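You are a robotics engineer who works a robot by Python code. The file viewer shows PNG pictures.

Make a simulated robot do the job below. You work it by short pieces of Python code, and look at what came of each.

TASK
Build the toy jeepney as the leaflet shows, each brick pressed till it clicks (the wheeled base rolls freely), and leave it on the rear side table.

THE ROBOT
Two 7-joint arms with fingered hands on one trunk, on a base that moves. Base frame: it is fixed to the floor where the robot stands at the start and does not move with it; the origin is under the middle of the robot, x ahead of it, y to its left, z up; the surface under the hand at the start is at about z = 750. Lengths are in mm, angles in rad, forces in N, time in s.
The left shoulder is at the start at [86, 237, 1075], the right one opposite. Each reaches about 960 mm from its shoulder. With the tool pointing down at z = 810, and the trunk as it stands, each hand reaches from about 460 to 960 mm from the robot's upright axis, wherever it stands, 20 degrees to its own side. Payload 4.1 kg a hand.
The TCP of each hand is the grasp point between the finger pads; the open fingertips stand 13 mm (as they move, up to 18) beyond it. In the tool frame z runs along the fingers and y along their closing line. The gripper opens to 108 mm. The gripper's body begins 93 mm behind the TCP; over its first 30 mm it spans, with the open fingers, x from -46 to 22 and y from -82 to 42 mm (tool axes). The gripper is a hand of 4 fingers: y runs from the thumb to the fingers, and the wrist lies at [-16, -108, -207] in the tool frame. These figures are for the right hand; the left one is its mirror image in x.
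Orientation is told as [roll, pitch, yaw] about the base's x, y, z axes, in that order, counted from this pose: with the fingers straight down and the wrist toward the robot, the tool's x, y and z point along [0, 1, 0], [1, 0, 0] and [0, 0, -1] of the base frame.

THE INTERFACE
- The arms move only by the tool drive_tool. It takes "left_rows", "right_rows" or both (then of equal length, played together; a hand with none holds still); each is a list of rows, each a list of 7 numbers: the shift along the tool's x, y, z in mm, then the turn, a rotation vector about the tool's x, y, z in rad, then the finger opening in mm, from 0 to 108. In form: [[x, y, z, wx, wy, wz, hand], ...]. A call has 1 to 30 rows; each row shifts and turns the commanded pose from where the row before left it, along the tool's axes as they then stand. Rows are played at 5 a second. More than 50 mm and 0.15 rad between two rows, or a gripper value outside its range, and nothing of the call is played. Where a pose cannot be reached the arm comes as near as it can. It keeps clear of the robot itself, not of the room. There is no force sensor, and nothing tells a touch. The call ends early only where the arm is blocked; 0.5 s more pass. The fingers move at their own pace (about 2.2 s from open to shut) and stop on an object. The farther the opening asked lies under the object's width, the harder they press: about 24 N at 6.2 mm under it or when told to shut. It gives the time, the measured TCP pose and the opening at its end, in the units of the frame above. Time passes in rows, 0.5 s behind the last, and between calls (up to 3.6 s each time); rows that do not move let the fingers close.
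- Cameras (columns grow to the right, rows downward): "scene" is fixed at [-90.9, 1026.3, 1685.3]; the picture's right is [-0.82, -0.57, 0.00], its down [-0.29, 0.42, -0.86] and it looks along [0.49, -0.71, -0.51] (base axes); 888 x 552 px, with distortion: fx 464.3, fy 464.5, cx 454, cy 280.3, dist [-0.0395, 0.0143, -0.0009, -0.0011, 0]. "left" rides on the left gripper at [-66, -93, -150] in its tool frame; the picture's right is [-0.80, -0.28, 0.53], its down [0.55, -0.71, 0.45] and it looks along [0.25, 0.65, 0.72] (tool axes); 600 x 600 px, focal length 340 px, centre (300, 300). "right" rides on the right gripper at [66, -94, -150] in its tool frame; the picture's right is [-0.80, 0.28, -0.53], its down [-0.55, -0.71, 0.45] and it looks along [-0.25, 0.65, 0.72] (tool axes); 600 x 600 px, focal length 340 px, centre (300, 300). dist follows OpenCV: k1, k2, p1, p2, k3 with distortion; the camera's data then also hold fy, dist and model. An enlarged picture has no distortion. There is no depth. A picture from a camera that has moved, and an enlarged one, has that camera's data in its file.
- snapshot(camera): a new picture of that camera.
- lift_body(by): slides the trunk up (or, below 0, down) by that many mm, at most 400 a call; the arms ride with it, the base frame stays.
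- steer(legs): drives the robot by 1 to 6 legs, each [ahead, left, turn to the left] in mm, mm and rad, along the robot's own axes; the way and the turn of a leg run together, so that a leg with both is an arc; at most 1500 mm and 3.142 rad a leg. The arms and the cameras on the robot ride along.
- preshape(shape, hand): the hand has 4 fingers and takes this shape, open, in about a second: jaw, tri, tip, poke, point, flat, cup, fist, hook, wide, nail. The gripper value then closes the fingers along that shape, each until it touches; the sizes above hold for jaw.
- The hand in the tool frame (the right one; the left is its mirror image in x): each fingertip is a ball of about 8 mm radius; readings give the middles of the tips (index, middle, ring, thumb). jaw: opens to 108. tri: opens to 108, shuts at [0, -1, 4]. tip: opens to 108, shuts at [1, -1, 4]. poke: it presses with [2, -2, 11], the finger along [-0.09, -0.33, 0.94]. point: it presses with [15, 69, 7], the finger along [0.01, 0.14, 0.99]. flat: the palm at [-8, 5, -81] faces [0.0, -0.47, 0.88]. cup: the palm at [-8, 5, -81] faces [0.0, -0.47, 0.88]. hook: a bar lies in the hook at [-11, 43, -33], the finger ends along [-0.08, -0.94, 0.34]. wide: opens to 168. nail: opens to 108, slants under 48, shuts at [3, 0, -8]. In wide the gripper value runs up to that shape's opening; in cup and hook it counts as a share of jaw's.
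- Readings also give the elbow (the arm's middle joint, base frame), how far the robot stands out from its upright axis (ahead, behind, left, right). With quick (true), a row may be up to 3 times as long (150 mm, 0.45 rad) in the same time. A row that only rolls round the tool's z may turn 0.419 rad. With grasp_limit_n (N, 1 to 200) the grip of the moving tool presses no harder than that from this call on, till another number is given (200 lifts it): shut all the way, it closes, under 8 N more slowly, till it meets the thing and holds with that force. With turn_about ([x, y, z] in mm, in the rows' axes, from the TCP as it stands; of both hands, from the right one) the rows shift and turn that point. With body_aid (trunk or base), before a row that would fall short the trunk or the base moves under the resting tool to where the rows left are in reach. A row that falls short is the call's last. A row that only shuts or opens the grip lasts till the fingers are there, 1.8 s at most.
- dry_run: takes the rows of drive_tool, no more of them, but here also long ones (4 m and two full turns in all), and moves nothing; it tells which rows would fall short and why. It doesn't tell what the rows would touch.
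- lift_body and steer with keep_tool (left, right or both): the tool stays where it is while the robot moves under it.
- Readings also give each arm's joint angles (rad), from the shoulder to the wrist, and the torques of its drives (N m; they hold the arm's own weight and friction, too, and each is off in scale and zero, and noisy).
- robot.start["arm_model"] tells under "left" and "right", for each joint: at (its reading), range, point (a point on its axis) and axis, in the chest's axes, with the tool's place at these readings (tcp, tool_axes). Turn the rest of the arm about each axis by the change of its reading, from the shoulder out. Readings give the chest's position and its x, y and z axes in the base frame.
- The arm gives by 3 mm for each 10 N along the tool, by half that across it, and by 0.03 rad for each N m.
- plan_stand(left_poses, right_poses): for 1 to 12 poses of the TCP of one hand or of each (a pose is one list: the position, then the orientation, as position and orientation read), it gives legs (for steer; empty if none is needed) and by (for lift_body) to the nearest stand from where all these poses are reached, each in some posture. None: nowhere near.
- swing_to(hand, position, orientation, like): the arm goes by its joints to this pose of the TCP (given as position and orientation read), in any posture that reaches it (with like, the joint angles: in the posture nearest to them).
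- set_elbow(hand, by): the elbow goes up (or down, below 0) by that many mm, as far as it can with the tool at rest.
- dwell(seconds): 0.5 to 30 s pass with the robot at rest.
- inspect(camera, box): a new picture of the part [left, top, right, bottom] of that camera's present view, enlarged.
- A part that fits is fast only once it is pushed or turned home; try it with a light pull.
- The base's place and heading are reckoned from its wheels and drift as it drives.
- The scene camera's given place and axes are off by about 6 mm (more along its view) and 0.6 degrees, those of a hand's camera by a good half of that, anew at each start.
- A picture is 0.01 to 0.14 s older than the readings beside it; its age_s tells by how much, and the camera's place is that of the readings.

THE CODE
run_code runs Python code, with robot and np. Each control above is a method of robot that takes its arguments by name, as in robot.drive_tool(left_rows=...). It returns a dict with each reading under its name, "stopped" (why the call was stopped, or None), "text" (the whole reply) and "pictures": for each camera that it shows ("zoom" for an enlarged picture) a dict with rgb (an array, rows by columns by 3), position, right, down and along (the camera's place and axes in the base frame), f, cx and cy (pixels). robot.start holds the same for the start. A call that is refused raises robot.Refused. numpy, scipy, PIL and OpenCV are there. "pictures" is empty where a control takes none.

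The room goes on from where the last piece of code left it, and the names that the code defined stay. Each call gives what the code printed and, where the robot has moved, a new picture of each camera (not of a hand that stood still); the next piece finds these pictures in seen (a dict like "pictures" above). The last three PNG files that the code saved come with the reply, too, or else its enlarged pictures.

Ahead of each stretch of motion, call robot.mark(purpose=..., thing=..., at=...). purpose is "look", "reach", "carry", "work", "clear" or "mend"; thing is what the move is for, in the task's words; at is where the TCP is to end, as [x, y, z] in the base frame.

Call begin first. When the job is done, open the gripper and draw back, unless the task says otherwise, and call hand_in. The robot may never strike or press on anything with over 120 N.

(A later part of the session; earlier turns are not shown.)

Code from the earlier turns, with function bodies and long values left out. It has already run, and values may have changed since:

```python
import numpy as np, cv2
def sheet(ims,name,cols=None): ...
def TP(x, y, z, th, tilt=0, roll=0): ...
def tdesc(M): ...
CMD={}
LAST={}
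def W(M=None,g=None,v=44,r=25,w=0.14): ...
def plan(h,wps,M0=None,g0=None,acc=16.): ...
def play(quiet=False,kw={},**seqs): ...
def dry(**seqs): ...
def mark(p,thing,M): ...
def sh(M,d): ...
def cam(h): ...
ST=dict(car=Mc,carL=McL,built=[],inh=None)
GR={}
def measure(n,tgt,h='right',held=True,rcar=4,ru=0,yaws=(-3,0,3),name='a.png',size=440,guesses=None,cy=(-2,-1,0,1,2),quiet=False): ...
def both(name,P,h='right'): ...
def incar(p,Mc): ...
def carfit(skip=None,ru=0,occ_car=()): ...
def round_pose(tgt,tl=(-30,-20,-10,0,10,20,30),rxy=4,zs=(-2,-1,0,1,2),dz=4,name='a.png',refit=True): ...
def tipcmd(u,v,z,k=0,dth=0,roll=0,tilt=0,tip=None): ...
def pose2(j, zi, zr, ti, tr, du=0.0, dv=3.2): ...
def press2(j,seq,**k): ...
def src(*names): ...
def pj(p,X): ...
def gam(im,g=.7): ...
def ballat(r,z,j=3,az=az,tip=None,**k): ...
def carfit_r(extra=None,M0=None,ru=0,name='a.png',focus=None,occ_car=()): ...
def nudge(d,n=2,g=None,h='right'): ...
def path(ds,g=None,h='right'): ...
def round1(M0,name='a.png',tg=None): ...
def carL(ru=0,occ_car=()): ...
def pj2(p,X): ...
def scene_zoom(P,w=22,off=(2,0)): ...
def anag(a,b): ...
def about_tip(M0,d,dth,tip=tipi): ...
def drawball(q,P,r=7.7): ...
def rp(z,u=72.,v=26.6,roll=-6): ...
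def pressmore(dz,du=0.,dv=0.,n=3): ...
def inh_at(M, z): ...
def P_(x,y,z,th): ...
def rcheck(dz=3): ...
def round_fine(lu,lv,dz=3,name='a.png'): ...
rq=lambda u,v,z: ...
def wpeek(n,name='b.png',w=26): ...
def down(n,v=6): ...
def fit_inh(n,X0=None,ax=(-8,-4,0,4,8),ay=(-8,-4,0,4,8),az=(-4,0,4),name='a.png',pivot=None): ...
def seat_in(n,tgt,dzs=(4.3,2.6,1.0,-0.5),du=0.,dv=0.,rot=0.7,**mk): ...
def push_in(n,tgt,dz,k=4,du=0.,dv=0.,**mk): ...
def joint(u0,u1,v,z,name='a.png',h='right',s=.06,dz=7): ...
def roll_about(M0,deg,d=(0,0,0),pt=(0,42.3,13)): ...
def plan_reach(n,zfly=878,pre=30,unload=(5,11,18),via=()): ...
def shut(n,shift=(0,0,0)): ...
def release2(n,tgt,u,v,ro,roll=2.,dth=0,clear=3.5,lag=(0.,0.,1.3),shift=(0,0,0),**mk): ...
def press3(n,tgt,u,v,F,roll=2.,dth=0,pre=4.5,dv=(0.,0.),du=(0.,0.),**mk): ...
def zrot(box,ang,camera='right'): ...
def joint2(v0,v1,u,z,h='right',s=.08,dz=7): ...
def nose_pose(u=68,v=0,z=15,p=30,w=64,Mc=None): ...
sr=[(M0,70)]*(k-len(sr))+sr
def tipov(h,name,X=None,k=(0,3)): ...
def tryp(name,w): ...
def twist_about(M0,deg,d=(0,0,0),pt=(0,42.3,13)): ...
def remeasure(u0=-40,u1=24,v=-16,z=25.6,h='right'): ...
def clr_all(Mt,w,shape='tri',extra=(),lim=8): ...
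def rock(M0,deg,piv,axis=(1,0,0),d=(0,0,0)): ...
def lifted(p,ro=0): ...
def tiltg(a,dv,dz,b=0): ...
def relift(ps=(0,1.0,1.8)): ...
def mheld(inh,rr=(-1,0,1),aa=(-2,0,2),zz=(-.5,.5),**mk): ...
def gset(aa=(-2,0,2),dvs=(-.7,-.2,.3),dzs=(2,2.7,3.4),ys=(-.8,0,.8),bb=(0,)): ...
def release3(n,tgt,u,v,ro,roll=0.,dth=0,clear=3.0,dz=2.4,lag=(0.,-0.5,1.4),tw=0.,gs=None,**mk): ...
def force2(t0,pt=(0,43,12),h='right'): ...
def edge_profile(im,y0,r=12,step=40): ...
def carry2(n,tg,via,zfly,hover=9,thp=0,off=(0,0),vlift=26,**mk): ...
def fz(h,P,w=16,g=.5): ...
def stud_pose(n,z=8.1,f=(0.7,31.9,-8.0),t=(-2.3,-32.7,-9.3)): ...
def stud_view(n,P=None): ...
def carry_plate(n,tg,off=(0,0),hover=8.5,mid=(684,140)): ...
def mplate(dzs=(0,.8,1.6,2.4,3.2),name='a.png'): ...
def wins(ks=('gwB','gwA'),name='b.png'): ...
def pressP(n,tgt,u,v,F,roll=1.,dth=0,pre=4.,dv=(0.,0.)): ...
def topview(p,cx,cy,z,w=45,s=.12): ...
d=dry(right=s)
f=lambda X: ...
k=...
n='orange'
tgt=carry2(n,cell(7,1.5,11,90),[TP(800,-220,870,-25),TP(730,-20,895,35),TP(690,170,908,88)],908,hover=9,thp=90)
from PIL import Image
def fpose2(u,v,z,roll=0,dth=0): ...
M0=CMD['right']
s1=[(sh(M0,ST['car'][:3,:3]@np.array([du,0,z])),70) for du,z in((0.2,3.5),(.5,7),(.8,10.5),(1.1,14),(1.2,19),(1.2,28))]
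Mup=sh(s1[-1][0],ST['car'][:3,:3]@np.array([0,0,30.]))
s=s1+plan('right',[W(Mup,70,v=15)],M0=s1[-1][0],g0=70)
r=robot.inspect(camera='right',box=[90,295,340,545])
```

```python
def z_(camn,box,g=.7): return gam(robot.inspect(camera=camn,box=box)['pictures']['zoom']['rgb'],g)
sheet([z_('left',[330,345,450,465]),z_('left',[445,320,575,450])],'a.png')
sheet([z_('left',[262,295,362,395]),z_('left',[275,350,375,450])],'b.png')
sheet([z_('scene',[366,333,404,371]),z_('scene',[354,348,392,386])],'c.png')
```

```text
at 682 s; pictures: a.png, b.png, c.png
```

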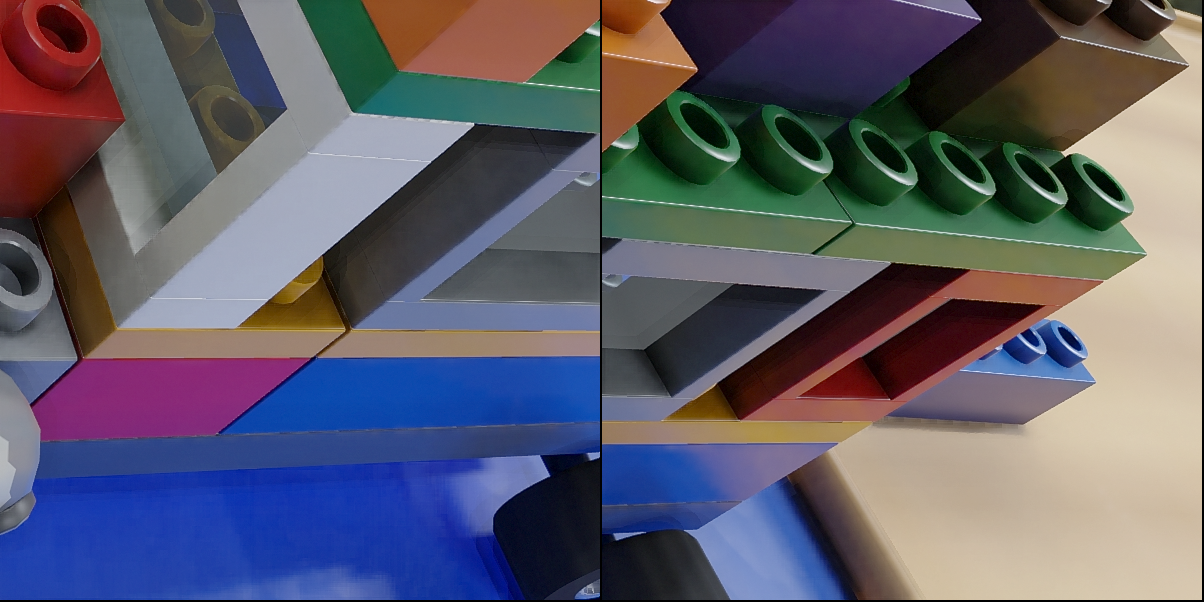

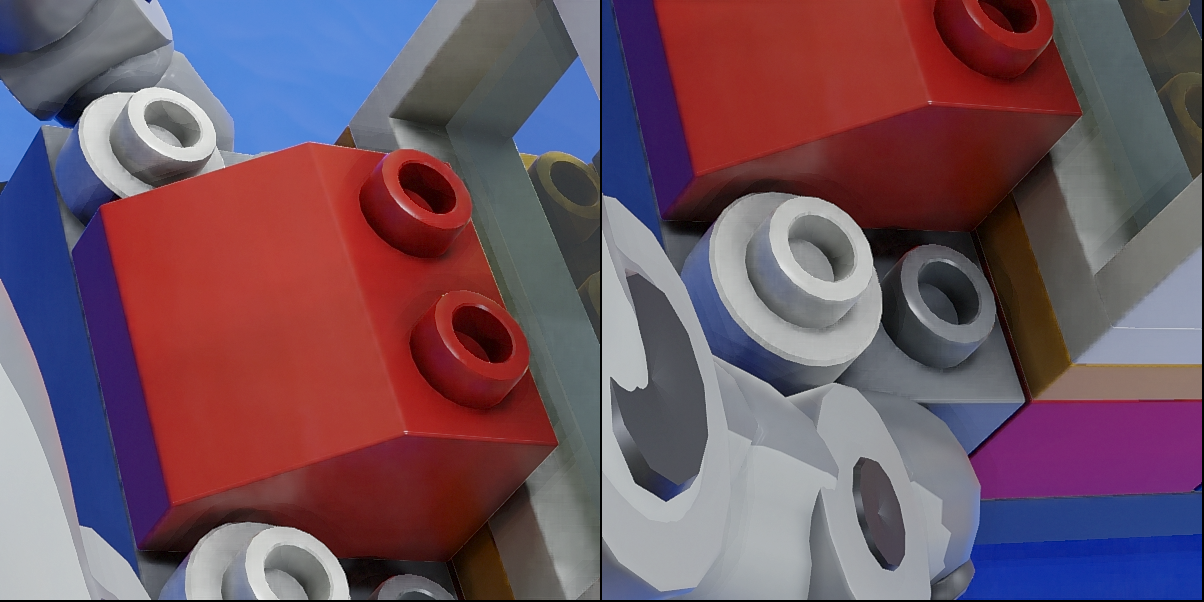

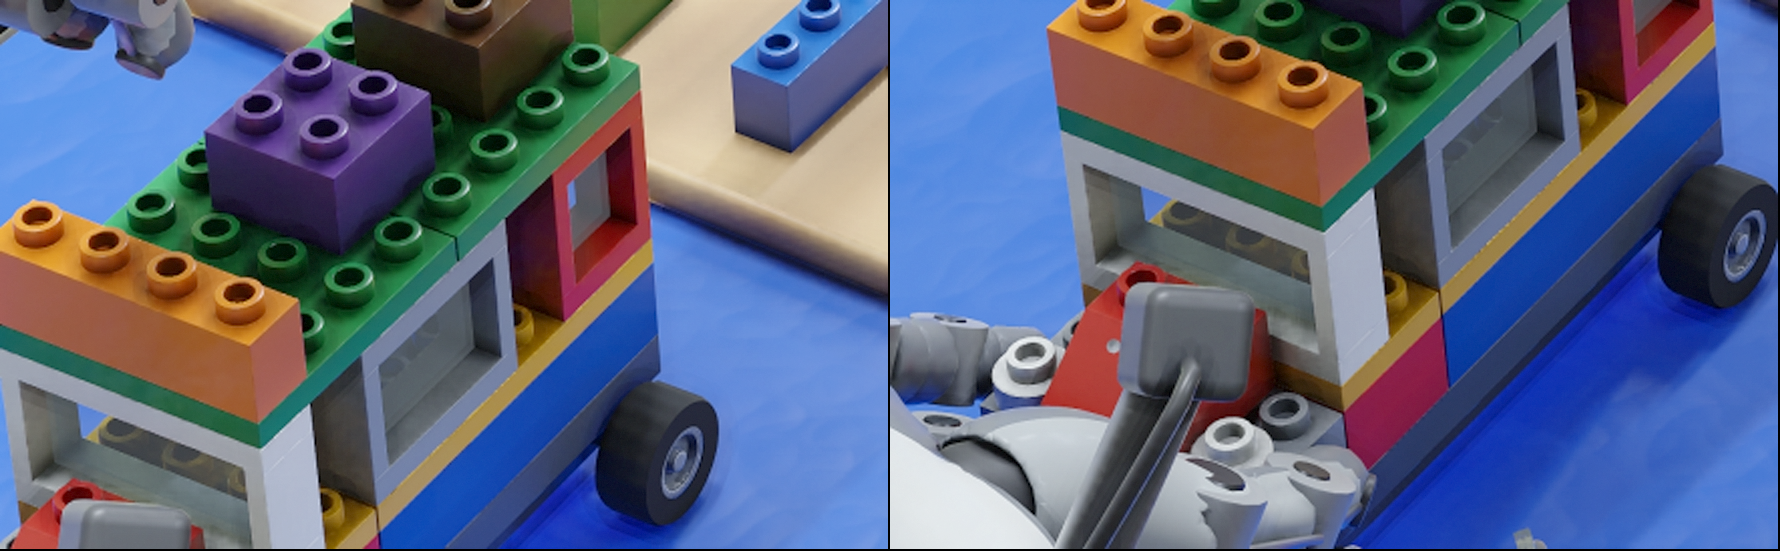

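```python
Rc=ST['carL'][:3,:3];L0=CMD['left'];R0=CMD['right']
sl=[(L0,62),(L0,68),(L0,75),(L0,80),(L0,80)]
L1=sh(L0,Rc@np.array([40,0,20.]));L2=sh(L0,Rc@np.array([95,45,130.]))
sl+=plan('left',[W(L1,80,v=12,r=12),W(L2,108,v=28)],M0=L0,g0=80)
sr=plan('right',[W(TP(650,150,975,65),108,v=16)])
k=max(len(sl),len(sr));sl+=[sl[-1]]*(k-len(sl));sr+=[sr[-1]]*(k-len(sr))
d=dry(right=sr,left=sl);print(k,d[:200])
if d.startswith('every'):
    robot.mark(purpose='clear',thing='toy jeepney',at=[float(x) for x in np.round(L2[:3,3],1)])
    play(right=sr,left=sl)
```

```text
Traceback (most recent call last):
  File "code409", line 5, in <module>
    sr=plan('right',[W(TP(650,150,975,65),108,v=16)])
                       ~~^^^^^^^^^^^^^^^^
ValueError: matmul: Input operand 1 has a mismatch in its core dimension 0, with gufunc signature (n?,k),(k,m?)->(n?,m?) (size 4 is different from 3)
at 682 s; pictures: none, as the robot has not moved
```

```python
R0=np.array([[0,1.,0],[1.,0,0],[0,0,-1.]])
import types,dis
def gl(co):
    s={i.argval for i in dis.get_instructions(co) if i.opname=='LOAD_GLOBAL'}
    for c in co.co_consts:
        if isinstance(c,types.CodeType): s|=gl(c)
    return s
for k_,f_ in list(globals().items()):
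    if isinstance(f_,types.FunctionType) and f_.__globals__ is globals():
        hit=gl(f_.__code__)&{'R0','L0','L1','L2','Rc','sl','sr','z_','r1','r2','r3','Mup','FT','LAG0','gl'}
        if hit: print(k_,hit)
print(tdesc(CMD['right']),'|',tdesc(TP(650,150,975,65)),'|',tdesc(cam('right')['tool']),LAST['right_orientation'])
```

```text
Rori {'R0'}
ori {'R0'}
TP {'R0'}
fpose2 {'FT'}
gl {'gl'}
xyz 684.69 304.84 935.00 rpy 1.00 4.00 96.13 | xyz 650.00 150.00 975.00 rpy 0.00 0.00 65.00 | xyz 682.55 306.32 937.08 rpy 0.93 4.20 96.38 [0.017, 0.075, 1.683]
at 682 s; pictures: none, as the robot has not moved
```

```python
Rc=ST['carL'][:3,:3];L0=CMD['left']
sl=[(L0,62),(L0,68),(L0,75),(L0,80),(L0,80)]
L1=sh(L0,Rc@np.array([40,0,20.]));L2=sh(L0,Rc@np.array([95,45,130.]))
sl+=plan('left',[W(L1,80,v=12,r=12),W(L2,108,v=28)],M0=L0,g0=80)
sr=plan('right',[W(TP(650,150,975,65),108,v=16)])
k=max(len(sl),len(sr));sl+=[sl[-1]]*(k-len(sl));sr+=[sr[-1]]*(k-len(sr))
d=dry(right=sr,left=sl);print(k,d[:200])
if d.startswith('every'):
    robot.mark(purpose='clear',thing='toy jeepney',at=[float(x) for x in np.round(L2[:3,3],1)])
    play(right=sr,left=sl)
```

```text
15 every row is in reach
left fingertips at the last pose, as now bent (base frame): [[655.0, 465.0, 926.0], [608.0, 521.0, 951.0], [602.0, 536.0, 941.0], [582.0, 456.0, 924.0]]
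right fingertips at the l
t685.8 right 15 rows: xyz 646.20 149.20 977.40 rpy -0.06 0.11 65.20 | lag [-3.8 -0.8  2.4] [-0.13 -0.    0.2 ] grip 106.5
t685.8 left 15 rows: xyz 619.10 463.30 927.40 rpy -60.05 1.43 8.77 | lag [-2.3  0.5  0.5] [-0.06  0.21  0.05] grip 106.0
at 686 s; pictures: scene, right, left
```

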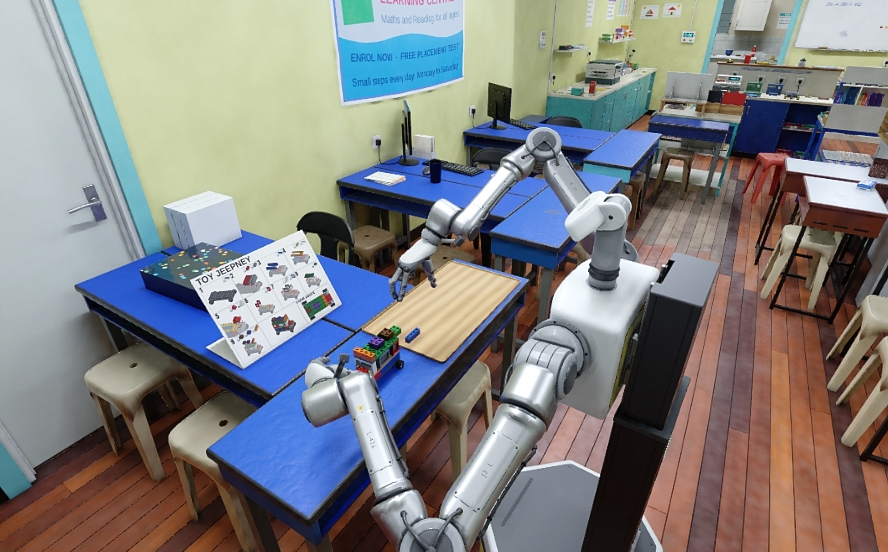

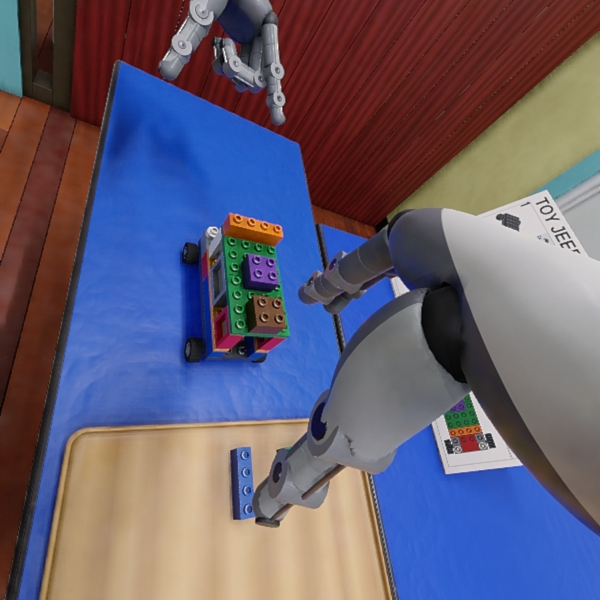

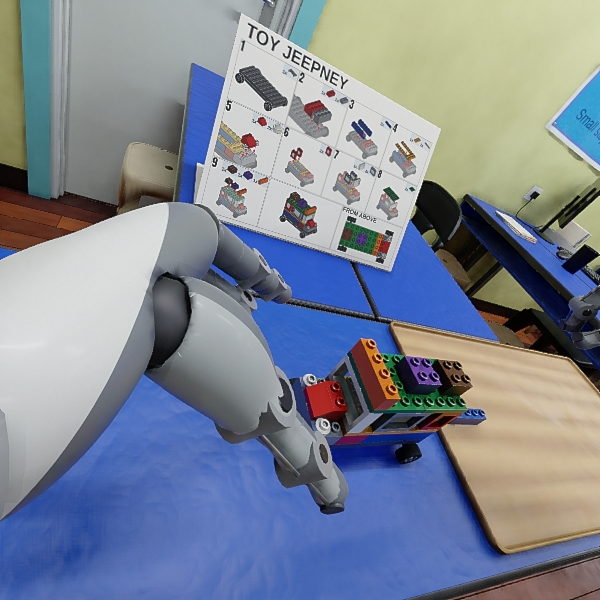

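```python
sheet([z_('right',[170,205,330,365],.75),z_('right',[205,305,295,375],.65)],'a.png')
sheet([z_('left',[295,330,395,450],.75),z_('left',[270,190,400,275],.9)],'b.png')
Image.fromarray(z_('scene',[345,322,415,388],.85)).save('c.png')
```

```text
at 686 s; pictures: a.png, b.png, c.png
```

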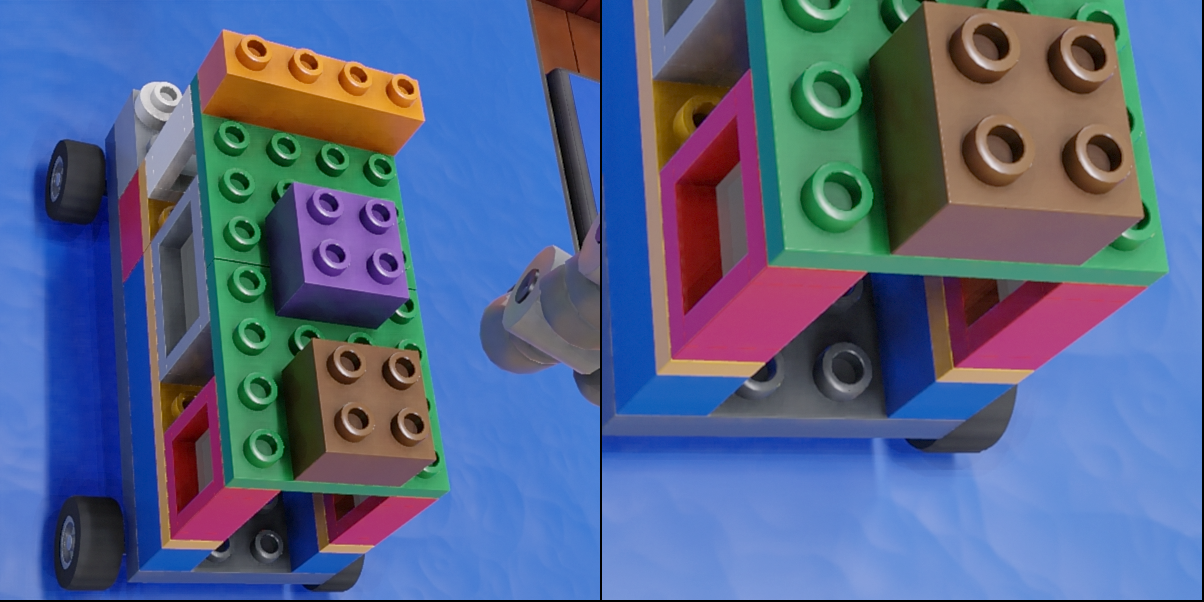

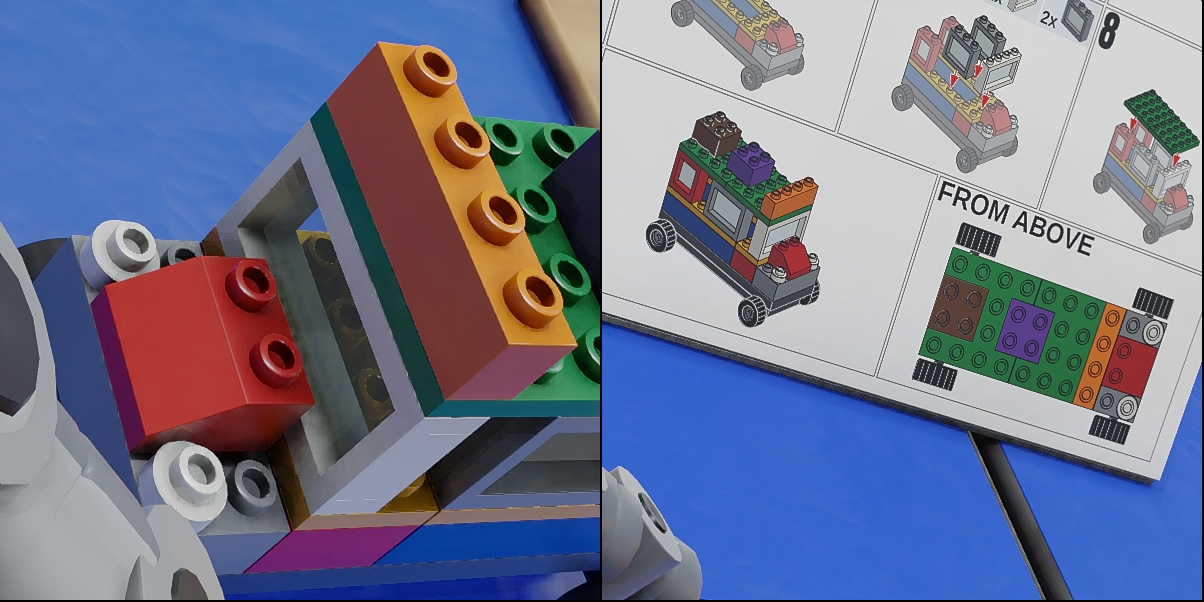

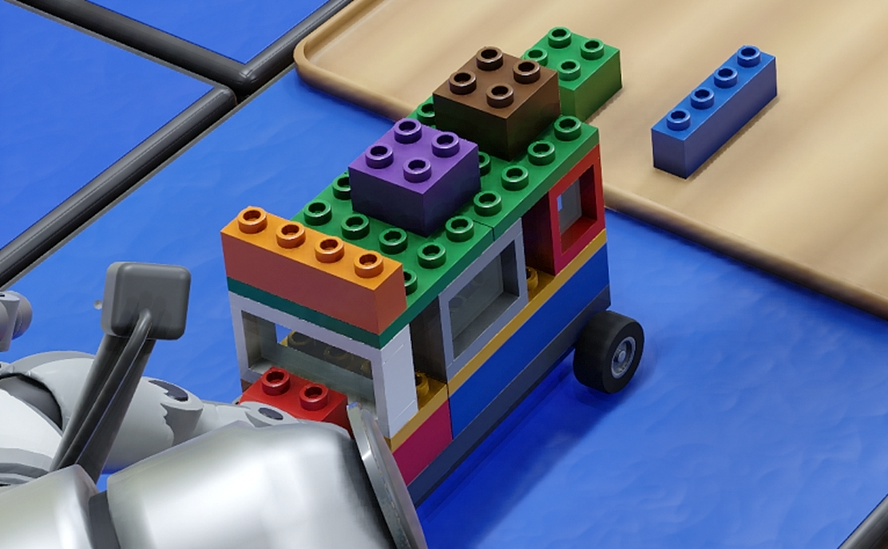

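Request:
hand_in()

```text
Handed in.
```

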